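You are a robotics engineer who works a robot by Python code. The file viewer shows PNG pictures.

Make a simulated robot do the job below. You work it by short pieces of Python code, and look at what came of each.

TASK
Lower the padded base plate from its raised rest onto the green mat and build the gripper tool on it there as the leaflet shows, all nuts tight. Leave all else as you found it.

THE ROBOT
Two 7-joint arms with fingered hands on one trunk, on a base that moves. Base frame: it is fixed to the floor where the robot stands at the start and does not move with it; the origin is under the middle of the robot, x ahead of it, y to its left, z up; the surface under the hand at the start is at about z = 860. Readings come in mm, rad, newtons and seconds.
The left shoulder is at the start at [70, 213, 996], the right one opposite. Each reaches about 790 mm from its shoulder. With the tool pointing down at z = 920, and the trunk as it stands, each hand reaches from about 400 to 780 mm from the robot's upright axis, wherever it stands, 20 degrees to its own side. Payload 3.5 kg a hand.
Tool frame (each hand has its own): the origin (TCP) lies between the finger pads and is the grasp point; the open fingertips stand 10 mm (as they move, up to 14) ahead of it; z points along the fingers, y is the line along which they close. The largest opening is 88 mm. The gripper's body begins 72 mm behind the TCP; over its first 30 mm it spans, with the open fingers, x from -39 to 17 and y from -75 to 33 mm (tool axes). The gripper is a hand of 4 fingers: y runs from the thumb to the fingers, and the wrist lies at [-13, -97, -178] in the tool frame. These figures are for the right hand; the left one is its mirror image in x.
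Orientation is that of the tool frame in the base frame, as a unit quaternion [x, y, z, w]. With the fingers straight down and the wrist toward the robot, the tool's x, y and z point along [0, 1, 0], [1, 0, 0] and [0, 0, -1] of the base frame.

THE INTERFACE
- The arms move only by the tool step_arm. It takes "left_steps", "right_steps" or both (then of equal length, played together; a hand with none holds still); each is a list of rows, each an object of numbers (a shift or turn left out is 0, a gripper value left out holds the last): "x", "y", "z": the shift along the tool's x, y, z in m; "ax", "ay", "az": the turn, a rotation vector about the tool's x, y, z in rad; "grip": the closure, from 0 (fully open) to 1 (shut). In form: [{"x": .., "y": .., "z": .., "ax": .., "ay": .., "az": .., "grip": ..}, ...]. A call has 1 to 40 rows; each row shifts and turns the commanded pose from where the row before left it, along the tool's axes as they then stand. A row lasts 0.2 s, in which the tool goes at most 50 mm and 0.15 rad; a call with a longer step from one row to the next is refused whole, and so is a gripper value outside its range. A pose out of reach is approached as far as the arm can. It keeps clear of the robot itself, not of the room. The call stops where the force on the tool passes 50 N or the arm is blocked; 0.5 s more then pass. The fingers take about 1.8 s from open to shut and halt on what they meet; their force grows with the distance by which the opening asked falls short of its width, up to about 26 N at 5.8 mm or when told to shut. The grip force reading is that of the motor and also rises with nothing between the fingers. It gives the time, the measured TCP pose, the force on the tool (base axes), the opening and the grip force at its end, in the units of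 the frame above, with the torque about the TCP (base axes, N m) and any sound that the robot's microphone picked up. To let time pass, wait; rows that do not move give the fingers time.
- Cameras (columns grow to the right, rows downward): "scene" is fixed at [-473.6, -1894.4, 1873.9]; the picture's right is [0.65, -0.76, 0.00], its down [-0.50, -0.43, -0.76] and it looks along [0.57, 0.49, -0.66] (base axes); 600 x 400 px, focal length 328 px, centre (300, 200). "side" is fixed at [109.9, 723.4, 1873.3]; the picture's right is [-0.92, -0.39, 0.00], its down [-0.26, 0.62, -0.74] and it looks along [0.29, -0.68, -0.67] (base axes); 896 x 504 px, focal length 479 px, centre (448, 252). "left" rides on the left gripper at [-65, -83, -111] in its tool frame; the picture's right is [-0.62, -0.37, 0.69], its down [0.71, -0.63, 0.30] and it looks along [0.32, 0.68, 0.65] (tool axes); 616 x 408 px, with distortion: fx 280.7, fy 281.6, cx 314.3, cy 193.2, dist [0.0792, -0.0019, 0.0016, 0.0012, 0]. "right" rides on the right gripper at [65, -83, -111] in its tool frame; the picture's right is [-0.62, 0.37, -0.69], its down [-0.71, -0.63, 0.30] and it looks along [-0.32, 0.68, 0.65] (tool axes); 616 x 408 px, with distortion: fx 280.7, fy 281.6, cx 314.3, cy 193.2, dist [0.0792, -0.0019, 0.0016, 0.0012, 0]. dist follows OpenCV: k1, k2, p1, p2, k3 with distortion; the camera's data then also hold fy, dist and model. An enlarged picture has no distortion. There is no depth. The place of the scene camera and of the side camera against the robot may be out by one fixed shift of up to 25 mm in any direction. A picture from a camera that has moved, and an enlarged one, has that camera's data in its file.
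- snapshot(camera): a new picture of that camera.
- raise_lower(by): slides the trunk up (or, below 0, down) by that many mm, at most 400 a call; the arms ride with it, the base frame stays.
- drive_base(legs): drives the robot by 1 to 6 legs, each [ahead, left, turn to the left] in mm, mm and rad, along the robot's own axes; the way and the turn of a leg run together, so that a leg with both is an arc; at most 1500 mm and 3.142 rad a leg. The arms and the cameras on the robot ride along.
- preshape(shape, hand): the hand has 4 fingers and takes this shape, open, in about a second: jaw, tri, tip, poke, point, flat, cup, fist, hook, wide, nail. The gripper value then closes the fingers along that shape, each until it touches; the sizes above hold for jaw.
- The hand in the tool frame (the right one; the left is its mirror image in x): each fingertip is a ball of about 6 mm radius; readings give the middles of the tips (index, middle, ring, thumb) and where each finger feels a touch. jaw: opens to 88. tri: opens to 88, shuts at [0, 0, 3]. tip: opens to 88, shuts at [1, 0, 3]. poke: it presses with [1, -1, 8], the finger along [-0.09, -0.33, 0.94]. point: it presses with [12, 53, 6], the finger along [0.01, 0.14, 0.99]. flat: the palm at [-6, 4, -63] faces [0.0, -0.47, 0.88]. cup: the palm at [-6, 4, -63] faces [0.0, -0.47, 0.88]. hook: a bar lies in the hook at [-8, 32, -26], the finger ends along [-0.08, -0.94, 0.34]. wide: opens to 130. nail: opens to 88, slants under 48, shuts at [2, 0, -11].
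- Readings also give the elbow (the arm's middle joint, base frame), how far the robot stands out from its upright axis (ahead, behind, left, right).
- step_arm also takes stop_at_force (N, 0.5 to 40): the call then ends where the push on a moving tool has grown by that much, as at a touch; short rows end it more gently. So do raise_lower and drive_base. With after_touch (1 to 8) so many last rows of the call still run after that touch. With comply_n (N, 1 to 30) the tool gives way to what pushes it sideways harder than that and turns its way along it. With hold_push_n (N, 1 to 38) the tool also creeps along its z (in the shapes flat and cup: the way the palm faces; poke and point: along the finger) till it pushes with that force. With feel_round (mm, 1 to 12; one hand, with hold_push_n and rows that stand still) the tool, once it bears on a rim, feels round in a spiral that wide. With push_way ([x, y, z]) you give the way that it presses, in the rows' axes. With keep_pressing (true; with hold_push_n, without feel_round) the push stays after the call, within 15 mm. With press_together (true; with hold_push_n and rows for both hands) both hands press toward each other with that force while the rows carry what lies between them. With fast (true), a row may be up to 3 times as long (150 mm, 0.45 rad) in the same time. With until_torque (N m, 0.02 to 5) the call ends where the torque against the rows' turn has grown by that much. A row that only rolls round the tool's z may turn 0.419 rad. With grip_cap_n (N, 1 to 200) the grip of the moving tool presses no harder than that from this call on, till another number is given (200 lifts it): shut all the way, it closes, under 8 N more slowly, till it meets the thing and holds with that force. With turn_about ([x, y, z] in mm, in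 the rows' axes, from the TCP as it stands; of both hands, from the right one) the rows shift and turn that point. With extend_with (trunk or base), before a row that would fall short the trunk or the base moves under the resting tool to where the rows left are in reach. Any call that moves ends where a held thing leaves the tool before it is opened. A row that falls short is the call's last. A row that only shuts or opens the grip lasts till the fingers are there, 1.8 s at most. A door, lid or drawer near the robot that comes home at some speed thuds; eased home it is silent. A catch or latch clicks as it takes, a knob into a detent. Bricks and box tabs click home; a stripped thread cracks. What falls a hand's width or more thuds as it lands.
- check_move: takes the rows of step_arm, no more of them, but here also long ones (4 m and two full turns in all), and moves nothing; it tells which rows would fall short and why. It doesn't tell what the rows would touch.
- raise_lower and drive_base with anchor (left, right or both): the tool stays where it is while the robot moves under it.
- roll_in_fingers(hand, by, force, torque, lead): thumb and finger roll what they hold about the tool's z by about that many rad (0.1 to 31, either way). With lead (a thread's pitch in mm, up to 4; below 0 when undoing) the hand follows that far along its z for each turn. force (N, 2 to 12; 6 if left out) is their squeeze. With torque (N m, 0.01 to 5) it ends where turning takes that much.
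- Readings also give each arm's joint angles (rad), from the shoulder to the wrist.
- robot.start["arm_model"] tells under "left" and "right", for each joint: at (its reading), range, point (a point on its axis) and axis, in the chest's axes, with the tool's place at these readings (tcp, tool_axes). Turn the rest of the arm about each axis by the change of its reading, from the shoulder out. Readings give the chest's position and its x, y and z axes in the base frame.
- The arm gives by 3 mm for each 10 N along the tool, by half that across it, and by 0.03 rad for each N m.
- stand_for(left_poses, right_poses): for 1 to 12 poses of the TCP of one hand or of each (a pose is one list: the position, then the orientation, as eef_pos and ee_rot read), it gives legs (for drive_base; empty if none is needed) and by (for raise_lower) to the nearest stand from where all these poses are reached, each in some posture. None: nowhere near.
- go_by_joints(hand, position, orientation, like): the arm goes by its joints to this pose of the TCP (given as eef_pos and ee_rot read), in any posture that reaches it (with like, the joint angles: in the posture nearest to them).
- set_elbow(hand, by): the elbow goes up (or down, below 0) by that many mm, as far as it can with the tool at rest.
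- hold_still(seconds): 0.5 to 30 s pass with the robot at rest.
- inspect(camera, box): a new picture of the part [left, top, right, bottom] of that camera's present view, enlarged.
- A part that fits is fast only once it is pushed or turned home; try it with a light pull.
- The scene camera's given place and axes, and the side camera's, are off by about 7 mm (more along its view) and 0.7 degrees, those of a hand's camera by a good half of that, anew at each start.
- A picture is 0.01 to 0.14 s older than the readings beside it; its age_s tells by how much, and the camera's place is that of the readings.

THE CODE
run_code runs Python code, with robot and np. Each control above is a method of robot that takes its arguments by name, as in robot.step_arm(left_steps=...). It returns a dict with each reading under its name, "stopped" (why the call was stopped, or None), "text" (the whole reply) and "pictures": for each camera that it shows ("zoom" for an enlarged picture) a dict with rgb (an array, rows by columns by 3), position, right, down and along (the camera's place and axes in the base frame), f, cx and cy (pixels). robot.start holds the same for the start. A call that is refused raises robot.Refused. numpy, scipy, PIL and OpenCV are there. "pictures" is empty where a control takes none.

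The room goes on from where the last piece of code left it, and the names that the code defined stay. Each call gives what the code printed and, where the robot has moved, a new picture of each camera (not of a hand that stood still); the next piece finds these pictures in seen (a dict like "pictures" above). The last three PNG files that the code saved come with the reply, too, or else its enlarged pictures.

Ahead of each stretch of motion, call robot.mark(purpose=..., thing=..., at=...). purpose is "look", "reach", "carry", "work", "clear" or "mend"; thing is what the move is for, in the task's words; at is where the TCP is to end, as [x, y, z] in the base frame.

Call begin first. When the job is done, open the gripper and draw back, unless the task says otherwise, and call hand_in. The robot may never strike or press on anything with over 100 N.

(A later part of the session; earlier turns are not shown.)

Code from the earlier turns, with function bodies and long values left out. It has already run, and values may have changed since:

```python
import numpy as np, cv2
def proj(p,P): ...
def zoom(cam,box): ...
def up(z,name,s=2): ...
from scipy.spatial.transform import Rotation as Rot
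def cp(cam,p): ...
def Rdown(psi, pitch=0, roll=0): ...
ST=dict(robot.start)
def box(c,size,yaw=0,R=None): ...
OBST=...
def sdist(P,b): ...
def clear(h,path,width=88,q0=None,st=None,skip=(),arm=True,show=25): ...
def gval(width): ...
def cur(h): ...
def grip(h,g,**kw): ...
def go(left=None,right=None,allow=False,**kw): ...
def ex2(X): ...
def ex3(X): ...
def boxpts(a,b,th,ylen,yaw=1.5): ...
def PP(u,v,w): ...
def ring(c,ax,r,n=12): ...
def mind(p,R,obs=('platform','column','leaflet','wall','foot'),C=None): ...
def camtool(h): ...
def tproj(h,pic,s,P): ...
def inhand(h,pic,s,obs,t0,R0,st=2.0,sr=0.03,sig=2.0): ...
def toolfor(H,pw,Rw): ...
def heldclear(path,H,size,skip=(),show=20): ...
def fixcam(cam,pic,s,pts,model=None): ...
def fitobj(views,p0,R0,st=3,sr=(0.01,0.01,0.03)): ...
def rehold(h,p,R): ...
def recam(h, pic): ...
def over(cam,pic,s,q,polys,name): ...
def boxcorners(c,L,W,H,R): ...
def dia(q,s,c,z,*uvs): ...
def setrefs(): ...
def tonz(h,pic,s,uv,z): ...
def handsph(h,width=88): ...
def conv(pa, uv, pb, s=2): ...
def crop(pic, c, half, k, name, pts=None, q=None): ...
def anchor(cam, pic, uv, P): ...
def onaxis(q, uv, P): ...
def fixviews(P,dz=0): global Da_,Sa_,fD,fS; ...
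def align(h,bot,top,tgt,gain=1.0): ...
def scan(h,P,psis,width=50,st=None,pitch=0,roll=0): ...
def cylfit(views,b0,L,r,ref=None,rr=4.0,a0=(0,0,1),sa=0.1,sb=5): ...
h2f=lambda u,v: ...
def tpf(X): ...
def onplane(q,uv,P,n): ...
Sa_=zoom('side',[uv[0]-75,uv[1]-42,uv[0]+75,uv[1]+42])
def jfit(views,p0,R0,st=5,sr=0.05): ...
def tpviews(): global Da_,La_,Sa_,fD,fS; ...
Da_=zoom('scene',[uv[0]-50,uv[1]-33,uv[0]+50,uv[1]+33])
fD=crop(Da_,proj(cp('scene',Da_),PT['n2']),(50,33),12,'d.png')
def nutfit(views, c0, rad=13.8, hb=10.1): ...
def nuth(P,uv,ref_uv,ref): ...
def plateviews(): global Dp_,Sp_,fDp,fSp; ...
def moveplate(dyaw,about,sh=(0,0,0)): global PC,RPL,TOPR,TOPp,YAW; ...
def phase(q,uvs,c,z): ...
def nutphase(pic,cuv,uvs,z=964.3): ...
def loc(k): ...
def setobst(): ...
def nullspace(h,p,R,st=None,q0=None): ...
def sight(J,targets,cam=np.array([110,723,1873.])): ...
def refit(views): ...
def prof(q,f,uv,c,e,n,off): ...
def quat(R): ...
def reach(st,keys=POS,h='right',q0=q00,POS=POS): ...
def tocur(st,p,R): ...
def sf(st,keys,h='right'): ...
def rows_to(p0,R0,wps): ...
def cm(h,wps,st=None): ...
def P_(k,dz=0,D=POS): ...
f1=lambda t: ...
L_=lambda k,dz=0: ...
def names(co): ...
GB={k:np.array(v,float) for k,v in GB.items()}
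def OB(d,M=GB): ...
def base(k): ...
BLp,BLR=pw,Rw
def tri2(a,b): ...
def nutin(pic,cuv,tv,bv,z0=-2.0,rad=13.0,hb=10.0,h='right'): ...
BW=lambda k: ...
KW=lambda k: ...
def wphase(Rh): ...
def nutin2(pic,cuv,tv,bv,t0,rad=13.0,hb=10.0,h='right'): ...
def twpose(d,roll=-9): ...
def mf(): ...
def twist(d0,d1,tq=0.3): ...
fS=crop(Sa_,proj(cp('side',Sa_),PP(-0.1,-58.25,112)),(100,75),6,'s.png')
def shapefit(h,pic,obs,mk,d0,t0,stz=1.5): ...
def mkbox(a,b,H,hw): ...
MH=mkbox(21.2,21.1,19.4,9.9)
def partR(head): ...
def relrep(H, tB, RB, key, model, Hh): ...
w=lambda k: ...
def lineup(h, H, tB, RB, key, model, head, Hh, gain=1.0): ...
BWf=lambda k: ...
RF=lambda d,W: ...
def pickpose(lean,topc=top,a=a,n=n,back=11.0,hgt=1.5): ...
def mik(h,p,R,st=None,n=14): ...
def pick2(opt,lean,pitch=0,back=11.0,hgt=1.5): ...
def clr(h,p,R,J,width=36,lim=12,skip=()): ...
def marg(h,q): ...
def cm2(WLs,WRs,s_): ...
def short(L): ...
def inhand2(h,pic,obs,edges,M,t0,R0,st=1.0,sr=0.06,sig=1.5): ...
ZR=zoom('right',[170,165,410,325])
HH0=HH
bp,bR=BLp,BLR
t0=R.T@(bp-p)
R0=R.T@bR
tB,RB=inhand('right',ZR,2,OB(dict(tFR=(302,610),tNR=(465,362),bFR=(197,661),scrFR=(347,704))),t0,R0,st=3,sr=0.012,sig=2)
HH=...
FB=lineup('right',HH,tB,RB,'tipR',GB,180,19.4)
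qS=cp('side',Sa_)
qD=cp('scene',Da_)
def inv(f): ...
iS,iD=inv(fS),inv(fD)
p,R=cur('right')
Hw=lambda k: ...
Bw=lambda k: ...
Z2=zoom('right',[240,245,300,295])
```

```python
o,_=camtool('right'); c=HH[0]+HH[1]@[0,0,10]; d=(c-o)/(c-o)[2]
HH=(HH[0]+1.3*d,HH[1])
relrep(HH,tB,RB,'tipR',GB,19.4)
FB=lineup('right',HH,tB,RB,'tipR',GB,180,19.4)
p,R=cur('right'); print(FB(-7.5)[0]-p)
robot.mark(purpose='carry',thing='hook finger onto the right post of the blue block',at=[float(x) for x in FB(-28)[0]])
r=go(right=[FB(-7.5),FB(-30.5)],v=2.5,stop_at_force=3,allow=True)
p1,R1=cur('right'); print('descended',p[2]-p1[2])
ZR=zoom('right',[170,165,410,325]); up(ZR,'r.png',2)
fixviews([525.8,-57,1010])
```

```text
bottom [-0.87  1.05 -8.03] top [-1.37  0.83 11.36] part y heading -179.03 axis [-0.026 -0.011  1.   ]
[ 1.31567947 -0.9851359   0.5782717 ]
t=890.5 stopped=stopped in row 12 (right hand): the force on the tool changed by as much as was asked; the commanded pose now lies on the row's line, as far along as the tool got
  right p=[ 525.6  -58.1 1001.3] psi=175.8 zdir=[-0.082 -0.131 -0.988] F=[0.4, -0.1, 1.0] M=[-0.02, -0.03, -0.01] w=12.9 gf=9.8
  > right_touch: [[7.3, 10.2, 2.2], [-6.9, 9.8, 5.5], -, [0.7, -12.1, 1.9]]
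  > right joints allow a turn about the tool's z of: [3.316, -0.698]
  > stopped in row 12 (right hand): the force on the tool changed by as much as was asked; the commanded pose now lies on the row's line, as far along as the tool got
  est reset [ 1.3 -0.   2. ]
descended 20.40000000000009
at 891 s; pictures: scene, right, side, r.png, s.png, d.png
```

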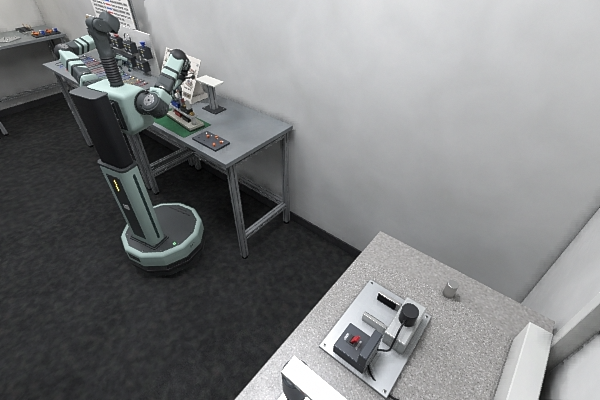

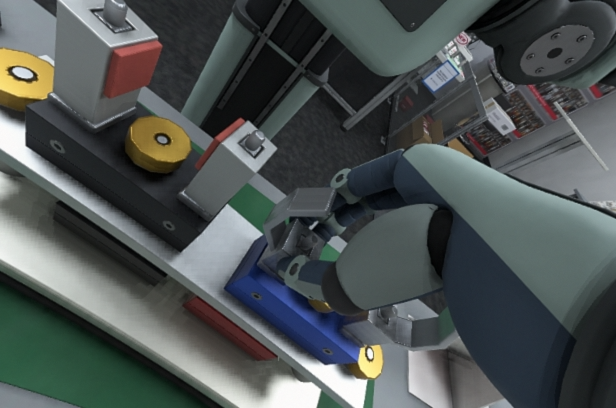

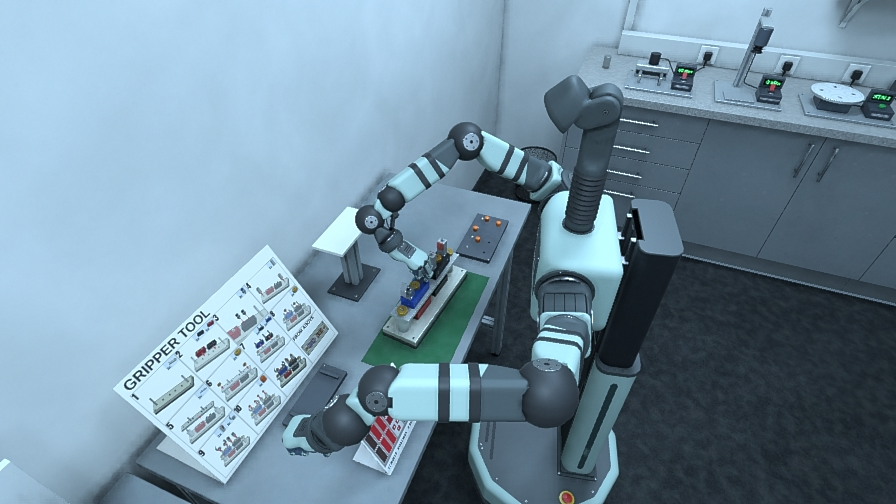

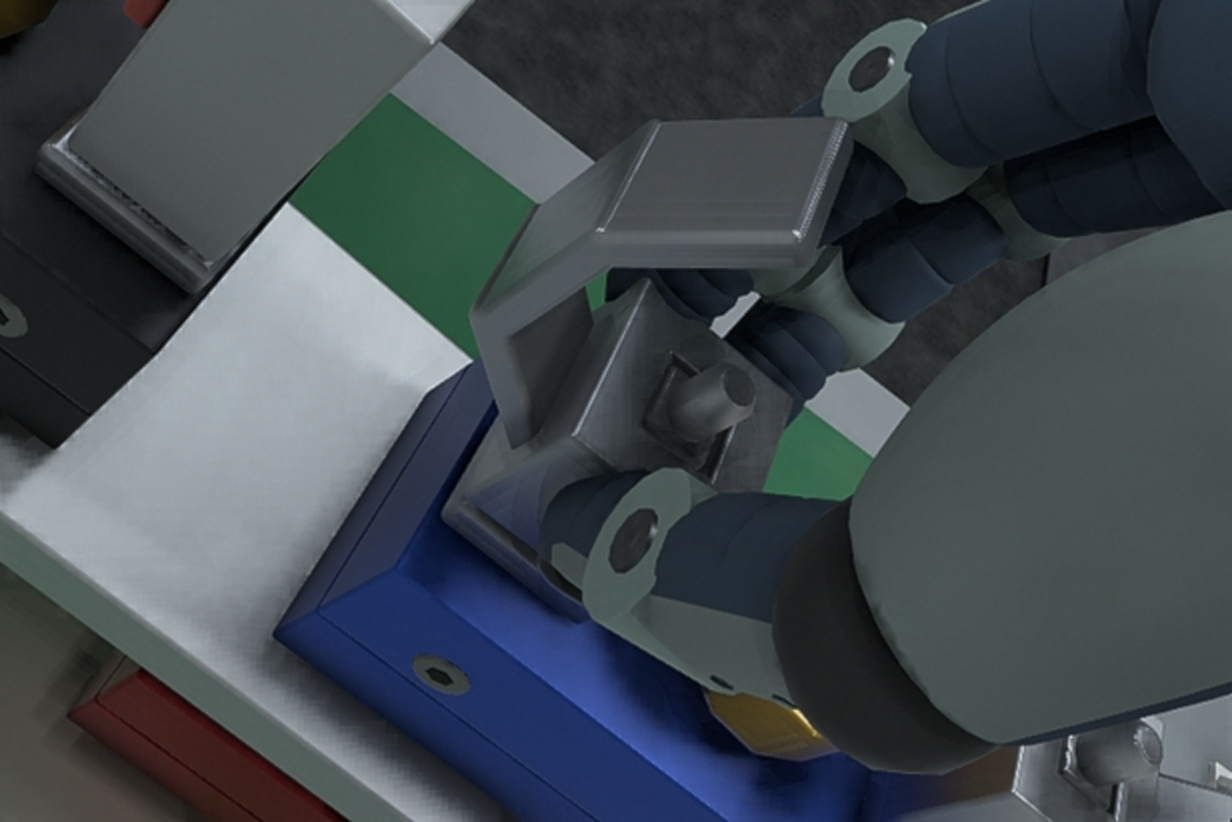

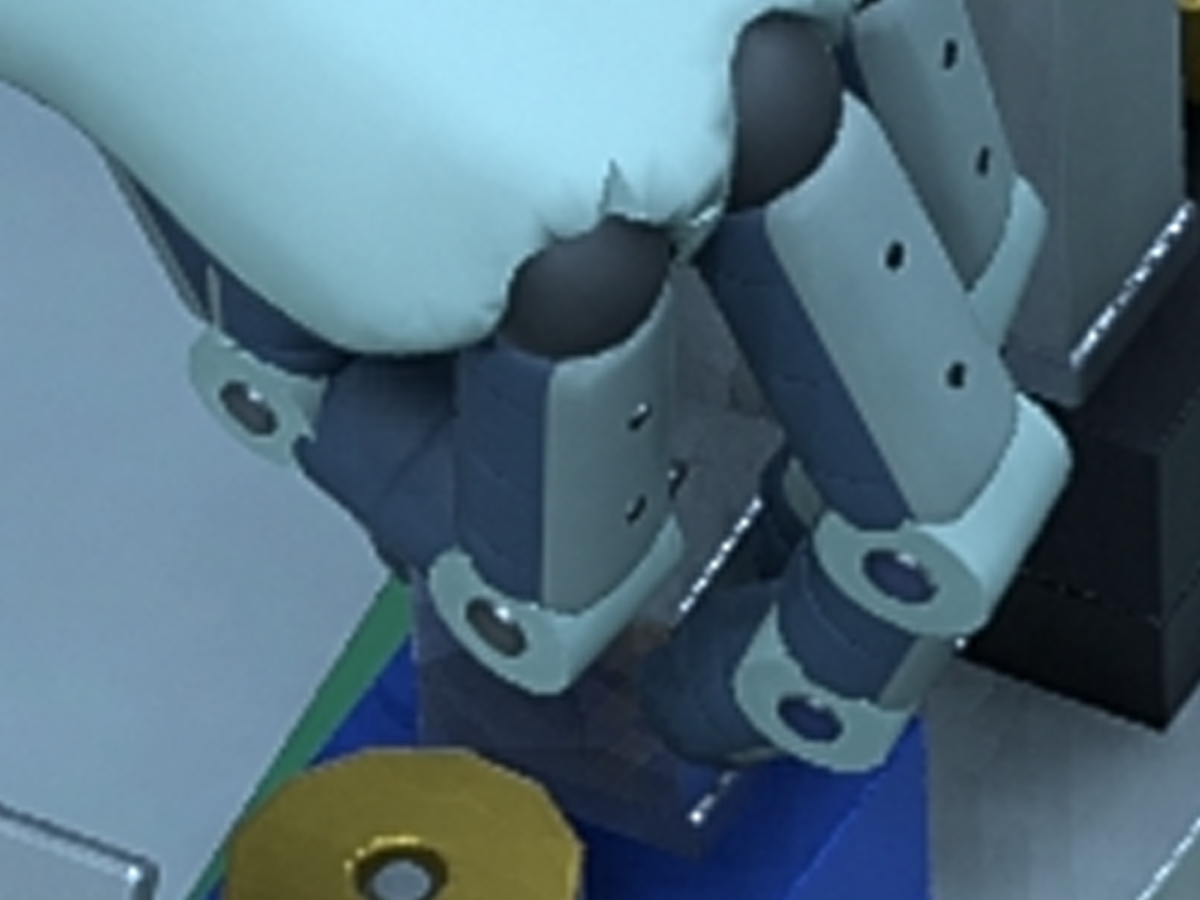

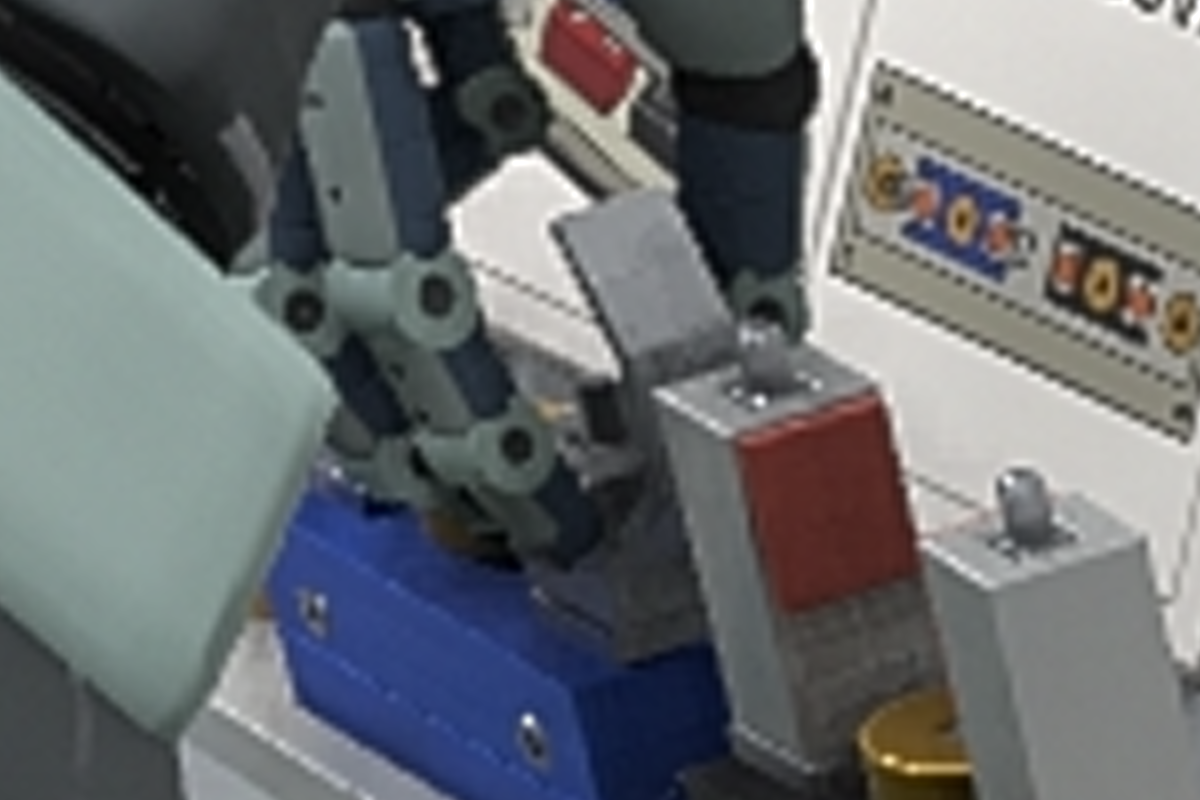

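```python
for k,v in OBST.items(): print(k,v[0].round(1) if hasattr(v[0],'round') else v[0], v[1] if not hasattr(v[1],'shape') or v[1].ndim==1 else '', v[2] if len(v)>2 and (not hasattr(v[2],'shape') or np.ndim(v[2])<2) else '')
print(ST['right_joint angles'])
```

```text
table [645.  -40.  836.5] [282.5 600.   25. ] 
wall [ 980.  -40. 1300.] [  50. 1500.  750.] 
platform [ 756.5  -81.8 1056.5] [46.5 89.5  4.5] 
column [757.8 -81.7 960. ] [ 20.5  20.5 100. ] 
foot [757.8 -81.7 866. ] [46.  65.   4.5] 
leaflet [766.1 317.9 993.5] [  2.5        216.         151.50845686] 
card [434. 291. 930.] [ 3. 87. 78.] 
cardback [477. 291. 930.] [ 2.5 87.  70. ] 
tray [ 476. -410.  868.] [ 60. 105.   7.] 
leafflap [787. 318. 863.] [ 95.  216.    1.5] 
leafstrut [830. 318. 930.] [ 45. 130.  65.] 
plate [522.7 -83.5 876.7] [ 51. 150.  14.] 
pL [532.6  37.7 927.7] [ 4.  4. 37.] 
pR [ 512.7 -204.7  927.7] [ 4.  4. 37.] 
red [526.5 -36.8 907.4] [20.  36.  16.7] 
black [ 518.8 -130.2  902.7] [20. 36. 12.] 
stand [637.9 284.6 872. ] [34.  85.  11.5] 
top [522.7 -83.5 945.7] [ 27. 138.   5.] 
studL [527.4 -25.7 971.7] [ 3.  3. 21.] 
studR [ 517.9 -141.3  971.7] [ 3.  3. 21.] 
nutR [ 512.7 -204.7  957.7] [14. 14.  7.] 
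nutL [532.6  37.7 957.7] [14. 14.  7.] 
blueG [527.4 -26.  965.7] [18.85 41.7  15.  ] 
BtipL [529.9   5.1 996.7] [ 4.   4.  16.5] 
BtipR [524.9 -57.  996.7] [ 4.   4.  16.5] 
blackG [ 517.9 -141.6  965.7] [18.85 41.7  15.  ] 
KtipL [ 520.5 -110.5 1008.7] [ 3.75  3.75 28.  ] 
KtipR [ 515.4 -172.5 1008.7] [ 3.75  3.75 28.  ] 
c1 [ 483.5 -376.9  881.7] [7.25 7.25 6.5 ] 
c2 [ 509.7 -424.   881.3] [7.25 7.25 6.5 ] 
c3 [ 491.8 -486.3  881.6] [7.25 7.25 6.5 ] 
c4 [ 448.9 -477.9  881.5] [7.25 7.25 6.5 ] 
nutB [527.4 -26.  987.2] [12.5  12.5   6.75] 
nutK [ 517.8 -141.6  987. ] [12.5  12.5   6.75] 
sA [ 519.9 -112.1 1006.2] [10.75 10.25 21.5 ] 
hkL [529.4   5.1 994.4] [10.6 10.6  9.7] 
hkLa [ 530.6   23.1 1016.7] [ 7.25  7.   22.5 ] 
sB [ 515.8 -171.  1006.2] [10.75 10.25 21.5 ] 
[2.196, -0.068, 0.644, 1.319, 0.005, -1.541, -2.19]
at 891 s; pictures: none, as the robot has not moved
```

```python
p,R=cur('right')
tB,RB=inhand('right',ZR,2,OB(dict(tFR=(399,571),bFR=(272,635),scrFR=(440,674),tipR=(737,386))),R.T@(BLp-p),R.T@BLR,st=3,sr=0.012,sig=2)
print('tipR world',p+R@(tB+RB@GB['tipR']),'tipL',p+R@(tB+RB@GB['tipL']), 'model',BLp+BLR@GB['tipR'],BLp+BLR@GB['tipL'])
for nm,uv in dict(k1=(470,308),k1in=(508,340),root=(510,445),k2in=(607,268),tipin=(800,268)).items():
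    # on the plane y=-7.2 of the hook
    o,Rc=camtool('right'); d=Rc@np.r_[(np.array(uv)/2-[ZR['cx'],ZR['cy']])/ZR['f'],1]
    Ht=tB+RB@np.array([0,-31.1,23.8]); HR=RB@Rdown(180)
    oo=HR.T@(o-Ht); dd=HR.T@d; X=oo+dd*(-7.2-oo[1])/dd[1]; print(nm,X.round(1))
def seg(name,top,sgn,a,b,th=4.5):
    Rb=Rot.from_euler('z',-4.1,degrees=True).as_matrix()
    A=top+Rb@[0,sgn*a[0],a[1]]; B=top+Rb@[0,sgn*b[0],b[1]]
    z=(B-A)/np.linalg.norm(B-A); x=Rb[:,0]; y=np.cross(z,x)
    OBST[name]=((A+B)/2,np.array([7.25,th/2,np.linalg.norm(B-A)/2+1]),np.c_[x,y,z])
OBST.pop('hkLa',None)
TP=dict(BL=np.array([529.8,5.1,1013.]),BR=np.array([525.4,-57,1013.]),KL=np.array([520.1,-110.8,1036.5]),KR=np.array([515.3,-172.8,1036.4]))
for k,s in (('BL',1),('BR',-1)):
    top=TP[k]-[0,0,8.8]
    seg(k+'a1',top,s,(11,-6),(21.5,5)); seg(k+'a2',top,s,(21.5,5),(22,19)); seg(k+'a3',top,s,(22,19),(13,33.5))
OBST['hkR']=box(TP['BR']-[0,0,18.5],[21.2,21.2,19.4],-4.1)
def handclear(P,psi,width,pitch=0,roll=0,skip=()):
    C,rad,nm=handsph('right',width); R=Rdown(psi,pitch,roll); best={}
    for dz in (0,10,20,30,40):
        X=np.array(P)+[0,0,dz]+C@R.T
        for k,b in OBST.items():
            if k in skip: continue
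            d=sdist(X,b)-rad; i=d.argmin()
            if d[i]<best.get(k,(99,))[0]: best[k]=(round(d[i],1),nm[i],dz)
    return {k:v for k,v in best.items() if v[0]<8}
for k in ('BR','BL'):
    P=TP[k]+[0,0,2.7]
    for ps in (-20,-12,-4,4,10,20,30,140,150,160,168,176,185):
        print(k,ps,handclear(P,ps,15,skip=('hkL','hkR','BtipL','BtipR')),handclear(P,ps,26,skip=('hkL','hkR','BtipL','BtipR')))
```

```text
inhand t [-32.9  -2.2  17.9] rot [ 0.2  0.1 -0.3] res px [-2. -2. -0.  0.  2.  1.  0.  1.]
tipR world [ 526.55505     -58.95227637 1011.78340446] tipL [ 529.99947229    3.15138586 1011.45009854] model [ 525.76606132  -57.01078134 1013.20733401] [ 529.56402994    5.07284635 1013.01084636]
k1 [24.7 -7.2 -1. ]
k1in [19.9 -7.2 -1. ]
root [10.4 -7.2 12.1]
k2in [ 20.4  -7.2 -17.6]
tipin [ 11.1  -7.2 -32.9]
BR -20 {'BRa1': (np.float64(3.0), 'tip', 0), 'BRa2': (np.float64(3.4), 'tip', 0), 'BRa3': (np.float64(-1.8), 'tip', 20)} {'BRa1': (np.float64(5.5), 'tip', 0), 'BRa2': (np.float64(5.5), 'tip', 0), 'BRa3': (np.float64(2.8), 'curl', 0)}
BR -12 {'BRa1': (np.float64(4.7), 'tip', 0), 'BRa2': (np.float64(5.5), 'tip', 0), 'BRa3': (np.float64(0.0), 'tip', 20)} {'BRa1': (np.float64(7.7), 'tip', 0), 'BRa3': (np.float64(2.4), 'curl', 0)}
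BR -4 {'BRa1': (np.float64(6.4), 'tip', 0), 'BRa2': (np.float64(7.6), 'tip', 0), 'BRa3': (np.float64(1.7), 'curl', 0)} {'BRa3': (np.float64(1.7), 'curl', 0)}
BR 4 {'BRa3': (np.float64(1.4), 'curl', 0)} {'BRa3': (np.float64(1.4), 'curl', 0)}
BR 10 {'BRa3': (np.float64(1.7), 'curl', 0)} {'BRa3': (np.float64(1.7), 'curl', 0)}
BR 20 {'BRa1': (np.float64(6.4), 'tip', 0), 'BRa2': (np.float64(7.8), 'tip', 0), 'BRa3': (np.float64(1.0), 'tip', 20)} {'BRa1': (np.float64(7.8), 'tip', 0), 'BRa3': (np.float64(3.1), 'curl', 0)}
BR 30 {'BRa1': (np.float64(4.6), 'tip', 0), 'BRa2': (np.float64(5.5), 'tip', 0), 'BRa3': (np.float64(-1.0), 'tip', 20)} {'BRa1': (np.float64(5.2), 'tip', 0), 'BRa2': (np.float64(5.2), 'tip', 0), 'BRa3': (np.float64(1.7), 'tip', 20)}
BR 140 {'BRa1': (np.float64(4.3), 'tip', 0), 'BRa2': (np.float64(5.1), 'tip', 0), 'BRa3': (np.float64(-1.4), 'tip', 20)} {'BRa1': (np.float64(4.7), 'tip', 0), 'BRa2': (np.float64(4.6), 'tip', 0), 'BRa3': (np.float64(1.3), 'tip', 20)}
BR 150 {'BRa1': (np.float64(6.1), 'tip', 0), 'BRa2': (np.float64(7.4), 'tip', 0), 'BRa3': (np.float64(0.7), 'tip', 20)} {'BRa1': (np.float64(7.3), 'tip', 0), 'BRa2': (np.float64(7.8), 'tip', 0), 'BRa3': (np.float64(3.6), 'tip', 20)}
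BR 160 {'BRa1': (np.float64(7.9), 'tip', 0), 'BRa3': (np.float64(2.7), 'tip', 20)} {'BRa3': (np.float64(5.8), 'tip', 20)}
BR 168 {'BRa3': (np.float64(3.6), 'tip', 20)} {'BRa3': (np.float64(7.5), 'tip', 20)}
BR 176 {'BRa1': (np.float64(6.3), 'tip', 0), 'BRa2': (np.float64(7.5), 'tip', 0), 'BRa3': (np.float64(1.8), 'tip', 20)} {'BRa3': (np.float64(6.5), 'tip', 20)}
BR 185 {'BRa1': (np.float64(4.4), 'tip', 0), 'BRa2': (np.float64(5.2), 'tip', 0), 'BRa3': (np.float64(-0.2), 'tip', 20)} {'BRa1': (np.float64(7.4), 'tip', 0), 'BRa2': (np.float64(7.8), 'tip', 0), 'BRa3': (np.float64(4.5), 'tip', 20)}
BL -20 {'BLa1': (np.float64(7.9), 'tip', 0), 'BLa3': (np.float64(2.7), 'tip', 20)} {'BLa3': (np.float64(5.8), 'tip', 20)}
BL -12 {'BLa3': (np.float64(3.6), 'tip', 20)} {'BLa3': (np.float64(7.5), 'tip', 20)}
BL -4 {'BLa1': (np.float64(6.3), 'tip', 0), 'BLa2': (np.float64(7.5), 'tip', 0), 'BLa3': (np.float64(1.8), 'tip', 20)} {'BLa3': (np.float64(6.5), 'tip', 20)}
BL 4 {'BLa1': (np.float64(4.7), 'tip', 0), 'BLa2': (np.float64(5.4), 'tip', 0), 'BLa3': (np.float64(0.0), 'tip', 20)} {'BLa1': (np.float64(7.7), 'tip', 0), 'BLa3': (np.float64(4.7), 'tip', 20)}
BL 10 {'BLa1': (np.float64(3.4), 'tip', 0), 'BLa2': (np.float64(3.9), 'tip', 0), 'BLa3': (np.float64(-1.4), 'tip', 20)} {'BLa1': (np.float64(6.0), 'tip', 0), 'BLa2': (np.float64(6.1), 'tip', 0), 'BLa3': (np.float64(3.3), 'tip', 20)}
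BL 20 {'BLa1': (np.float64(1.5), 'tip', 0), 'BLa2': (np.float64(1.5), 'tip', 0), 'BLa3': (np.float64(-3.8), 'tip', 20)} {'BLa1': (np.float64(3.0), 'tip', 0), 'BLa2': (np.float64(2.6), 'tip', 0), 'BLa3': (np.float64(0.9), 'tip', 20)}
BL 30 {'BLa1': (np.float64(0.1), 'tip', 0), 'BLa2': (np.float64(-1.2), 'finger', 0), 'BLa3': (np.float64(-6.3), 'tip', 20)} {'BLa1': (np.float64(-0.1), 'tip', 0), 'BLa2': (np.float64(-0.9), 'tip', 0), 'BLa3': (np.float64(-1.7), 'tip', 20)}
BL 140 {'BLa1': (np.float64(-0.1), 'tip', 0), 'BLa2': (np.float64(-0.5), 'tip', 0), 'BLa3': (np.float64(-6.7), 'tip', 20)} {'BLa1': (np.float64(-0.7), 'tip', 0), 'BLa2': (np.float64(-1.5), 'tip', 0), 'BLa3': (np.float64(-2.3), 'tip', 20)}
BL 150 {'BLa1': (np.float64(1.2), 'tip', 0), 'BLa2': (np.float64(1.1), 'tip', 0), 'BLa3': (np.float64(-4.3), 'tip', 20)} {'BLa1': (np.float64(2.4), 'tip', 0), 'BLa2': (np.float64(2.0), 'tip', 0), 'BLa3': (np.float64(0.5), 'tip', 20)}
BL 160 {'BLa1': (np.float64(3.0), 'tip', 0), 'BLa2': (np.float64(3.4), 'tip', 0), 'BLa3': (np.float64(-1.8), 'tip', 20)} {'BLa1': (np.float64(5.5), 'tip', 0), 'BLa2': (np.float64(5.5), 'tip', 0), 'BLa3': (np.float64(2.8), 'curl', 0)}
BL 168 {'BLa1': (np.float64(4.7), 'tip', 0), 'BLa2': (np.float64(5.5), 'tip', 0), 'BLa3': (np.float64(0.0), 'tip', 20)} {'BLa1': (np.float64(7.7), 'tip', 0), 'BLa3': (np.float64(2.4), 'curl', 0)}
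BL 176 {'BLa1': (np.float64(6.4), 'tip', 0), 'BLa2': (np.float64(7.6), 'tip', 0), 'BLa3': (np.float64(1.7), 'curl', 0)} {'BLa3': (np.float64(1.7), 'curl', 0)}
BL 185 {'BLa3': (np.float64(1.5), 'curl', 0)} {'BLa3': (np.float64(1.5), 'curl', 0)}
at 891 s; pictures: none, as the robot has not moved
```

```python
fixviews([490,-430,882])
P=np.array([490,-430,882.]); uv=proj(cp('side',seen['side']),P)
Zs=zoom('side',[uv[0]-39,uv[1]-26,uv[0]+39,uv[1]+26]); up(Zs,'s.png',1)
uv=proj(cp('scene',seen['scene']),P); Zd=zoom('scene',[uv[0]-27,uv[1]-18,uv[0]+27,uv[1]+18]); up(Zd,'d.png',2)
CAPS=dict(c1=(483.6,-377),c2=(509.6,-423.9),c3=(492,-486.3),c4=(448.9,-477.7))
for k,c in CAPS.items(): print(k,proj(cp('side',Zs),np.r_[c,888]).round(0),2*proj(cp('scene',Zd),np.r_[c,888]).round(0))
for c in [(503.3,-333.7),(504.3,-384.2),(506,-434),(507.3,-484)]: print('pin',c,proj(cp('side',Zs),np.r_[c,881]).round(0),2*proj(cp('scene',Zd),np.r_[c,881]).round(0))
p,R=cur('right')
for ps in (60,80,100,120,140):
    W=[(p+[0,0,75],R),(np.array([545,-230,1070.]),Rdown((ps+176)/2)),(np.r_[CAPS['c1'],960],Rdown(ps)),(np.r_[CAPS['c1'],887],Rdown(ps))]
    print(ps,[l for l in cm('right',W).split('\n') if 'fingertips' not in l][:3])
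```

```text
c1 [416. 339.] [466. 324.]
c2 [393. 234.] [656. 346.]
c3 [506. 140.] [756. 454.]
c4 [617. 186.] [600. 508.]
pin (503.3, -333.7) [311. 420.] [430. 266.]
pin (504.3, -384.2) [364. 325.] [550. 326.]
pin (506, -434) [413. 235.] [674. 388.]
pin (507.3, -484) [460. 149.] [800. 452.]
60 ['every row is in reach']
80 ['every row is in reach']
100 ['every row is in reach']
120 ['every row is in reach']
140 ['every row is in reach']
at 891 s; pictures: scene, side, s.png, d.png
```

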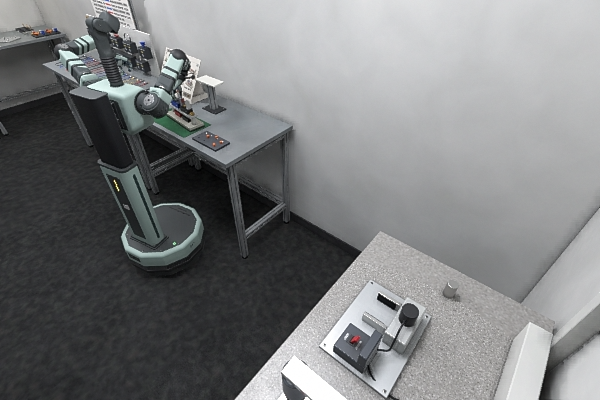

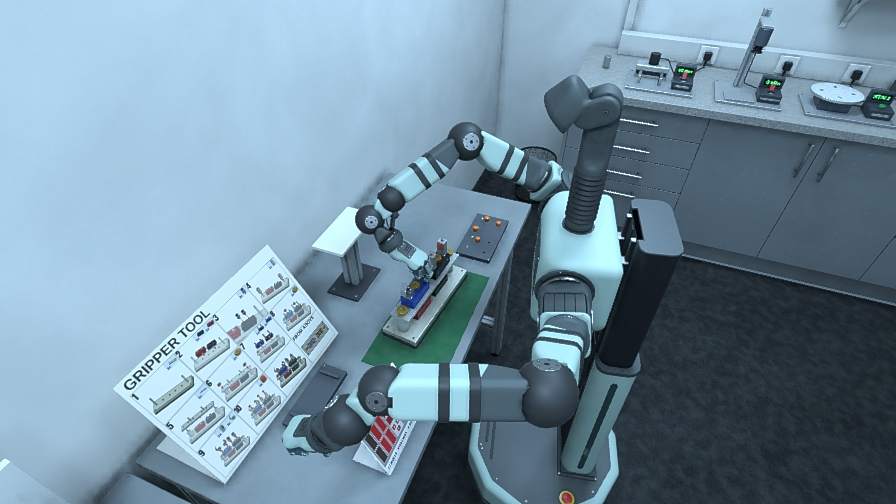

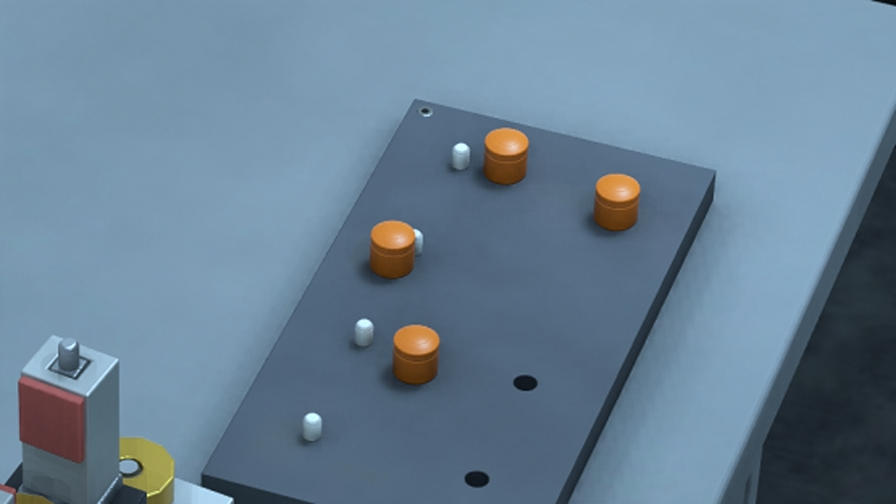

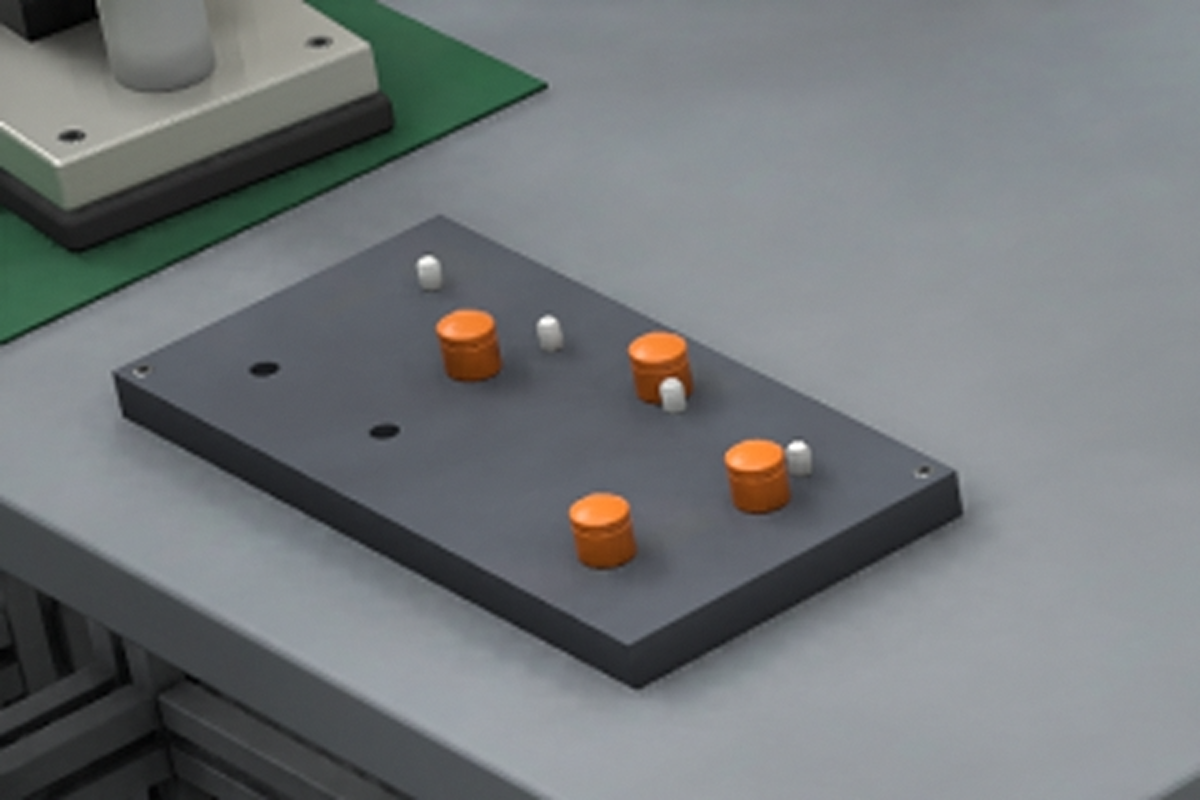

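```python
print(ST['left_fingertips'],ST['left_grip_width'],ST['right_fingertips'])
for i,c in enumerate([(503.3,-333.7),(504.3,-384.2),(505.6,-434.2),(507.3,-484)]): OBST['pin%d'%i]=box(np.r_[c,878],[5.5,5.5,6.5])
p,R=cur('right')
c2=np.r_[CAPS['c2'],886.7]
W=[(p+[0,0,80],R,25),(np.array([535,-230,1078.]),Rdown(160)),(c2+[0,0,95],Rdown(145)),(c2+[0,0,38],Rdown(145))]
pa=go(right=W,dry=True,v=45)['right']
q=clear('right',pa,33,skip=('hkR','BtipR'))
print(q.round(2))
print([l for l in cm('right',W+[(c2,Rdown(145))]).split('\n') if 'fingertips' not in l][:3])
for ps in (125,135,145,155,165): print(ps,handclear(c2,ps,15,skip=('c2',)),handclear(c2,ps,27,skip=('c2',)))
```

```text
[[-7.1, 21.1, 3.1], [6.5, 21.1, 2.7], [20.1, -5.5, -46.9], [-0.3, -22.0, 1.8]] 31.8 [[8.4, 12.3, 3.9], [-6.5, 11.6, 3.1], [-21.6, -2.4, -54.8], [1.0, -12.6, 1.7]]
14 rows; ['every row is in reach']
right ikerr 0.3 {'nutB': (21, 'tip', 0), 'BRa1': (14, 'tip', 0), 'BRa2': (12, 'tip', 0), 'BRa3': (12, 'finger', 0)}
[ 2.6   0.52 -0.39  1.97  0.03 -1.09 -2.86]
['every row is in reach']
125 {'tray': (np.float64(2.7), 'tip', 0), 'pin2': (np.float64(2.6), 'tip', 0)} {'tray': (np.float64(2.7), 'tip', 0), 'pin2': (np.float64(6.2), 'tip', 0)}
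135 {'tray': (np.float64(2.7), 'tip', 0), 'pin2': (np.float64(4.3), 'tip', 0)} {'tray': (np.float64(2.7), 'tip', 0)}
145 {'tray': (np.float64(2.7), 'tip', 0), 'pin2': (np.float64(5.8), 'tip', 0)} {'tray': (np.float64(2.7), 'tip', 0)}
155 {'tray': (np.float64(2.7), 'tip', 0), 'pin2': (np.float64(5.0), 'tip', 0)} {'tray': (np.float64(2.7), 'tip', 0)}
165 {'tray': (np.float64(2.7), 'tip', 0), 'pin2': (np.float64(3.3), 'tip', 0)} {'tray': (np.float64(2.7), 'tip', 0)}
at 891 s; pictures: scene, side
```

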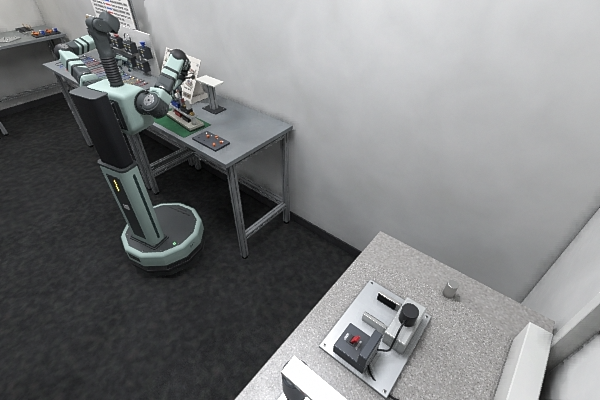

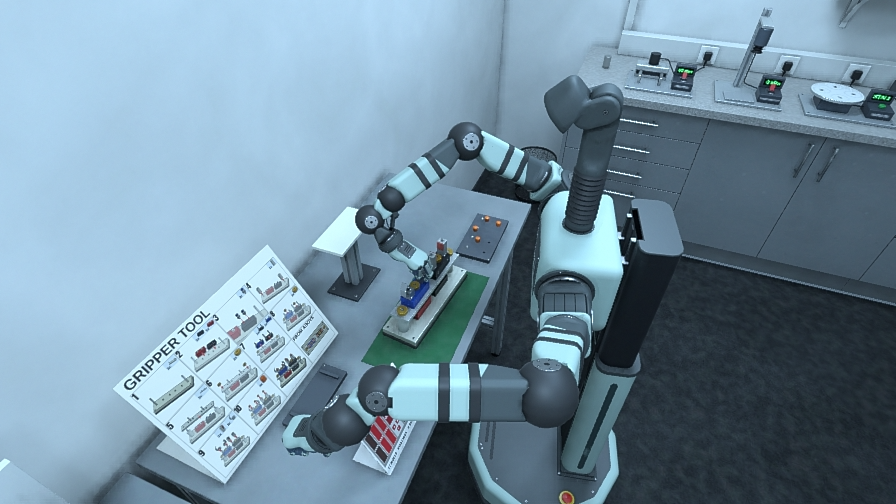

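```python
p,R=cur('right')
robot.mark(purpose='clear',thing='hook finger on the right post of the blue block',at=[float(x) for x in p+[0,0,85]])
grip('right',gval(32))
robot.mark(purpose='reach',thing='first orange cap',at=[float(x) for x in c2])
W=[(p+[0,0,88],R,22),(np.array([535,-230,1080.]),Rdown(160)),(c2+[0,0,95],Rdown(145)),(c2+[0,0,34],Rdown(145))]
r=go(right=W,v=36,gr=lambda u: gval(32) if u<2 else gval(27))
ZR=zoom('right',[150,190,370,400]); up(ZR,'r.png',2)
fixviews([525.8,-57,1005])
p,R=cur('right'); print(tproj('right',ZR,2,(np.r_[CAPS['c2'],888]-p)@R))
```

```text
t=892.0 stopped=None
  right p=[ 525.4  -57.6 1001.3] psi=175.8 zdir=[-0.082 -0.131 -0.988] F=[1.1, 1.1, 0.1] M=[-0.05, 0.02, -0.01] w=32.9 gf=0.1
  > left_mean force: [0.06, 0.17, -0.03]
  > right_mean force: [0.22, -0.07, 0.01]
  > right joints allow a turn about the tool's z of: [3.316, -0.698]
  tips [[6.9, 21.7, 3.1], [-6.9, 21.6, 3.4], [-21.3, -4.9, -47.9], [-0.2, -23.0, 2.2]]
t=895.9 stopped=None
  right p=[ 506.3 -424.9  918.9] psi=144.5 zdir=[-0.003  0.01  -1.   ] F=[0.6, 0.1, -0.6] M=[0.0, 0.04, -0.05] w=28.5 gf=0.2
  > right joints allow a turn about the tool's z of: [1.92, -0.524]
[[639.42369289 265.87588127]]
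at 896 s; pictures: scene, right, side, r.png, s.png, d.png
```

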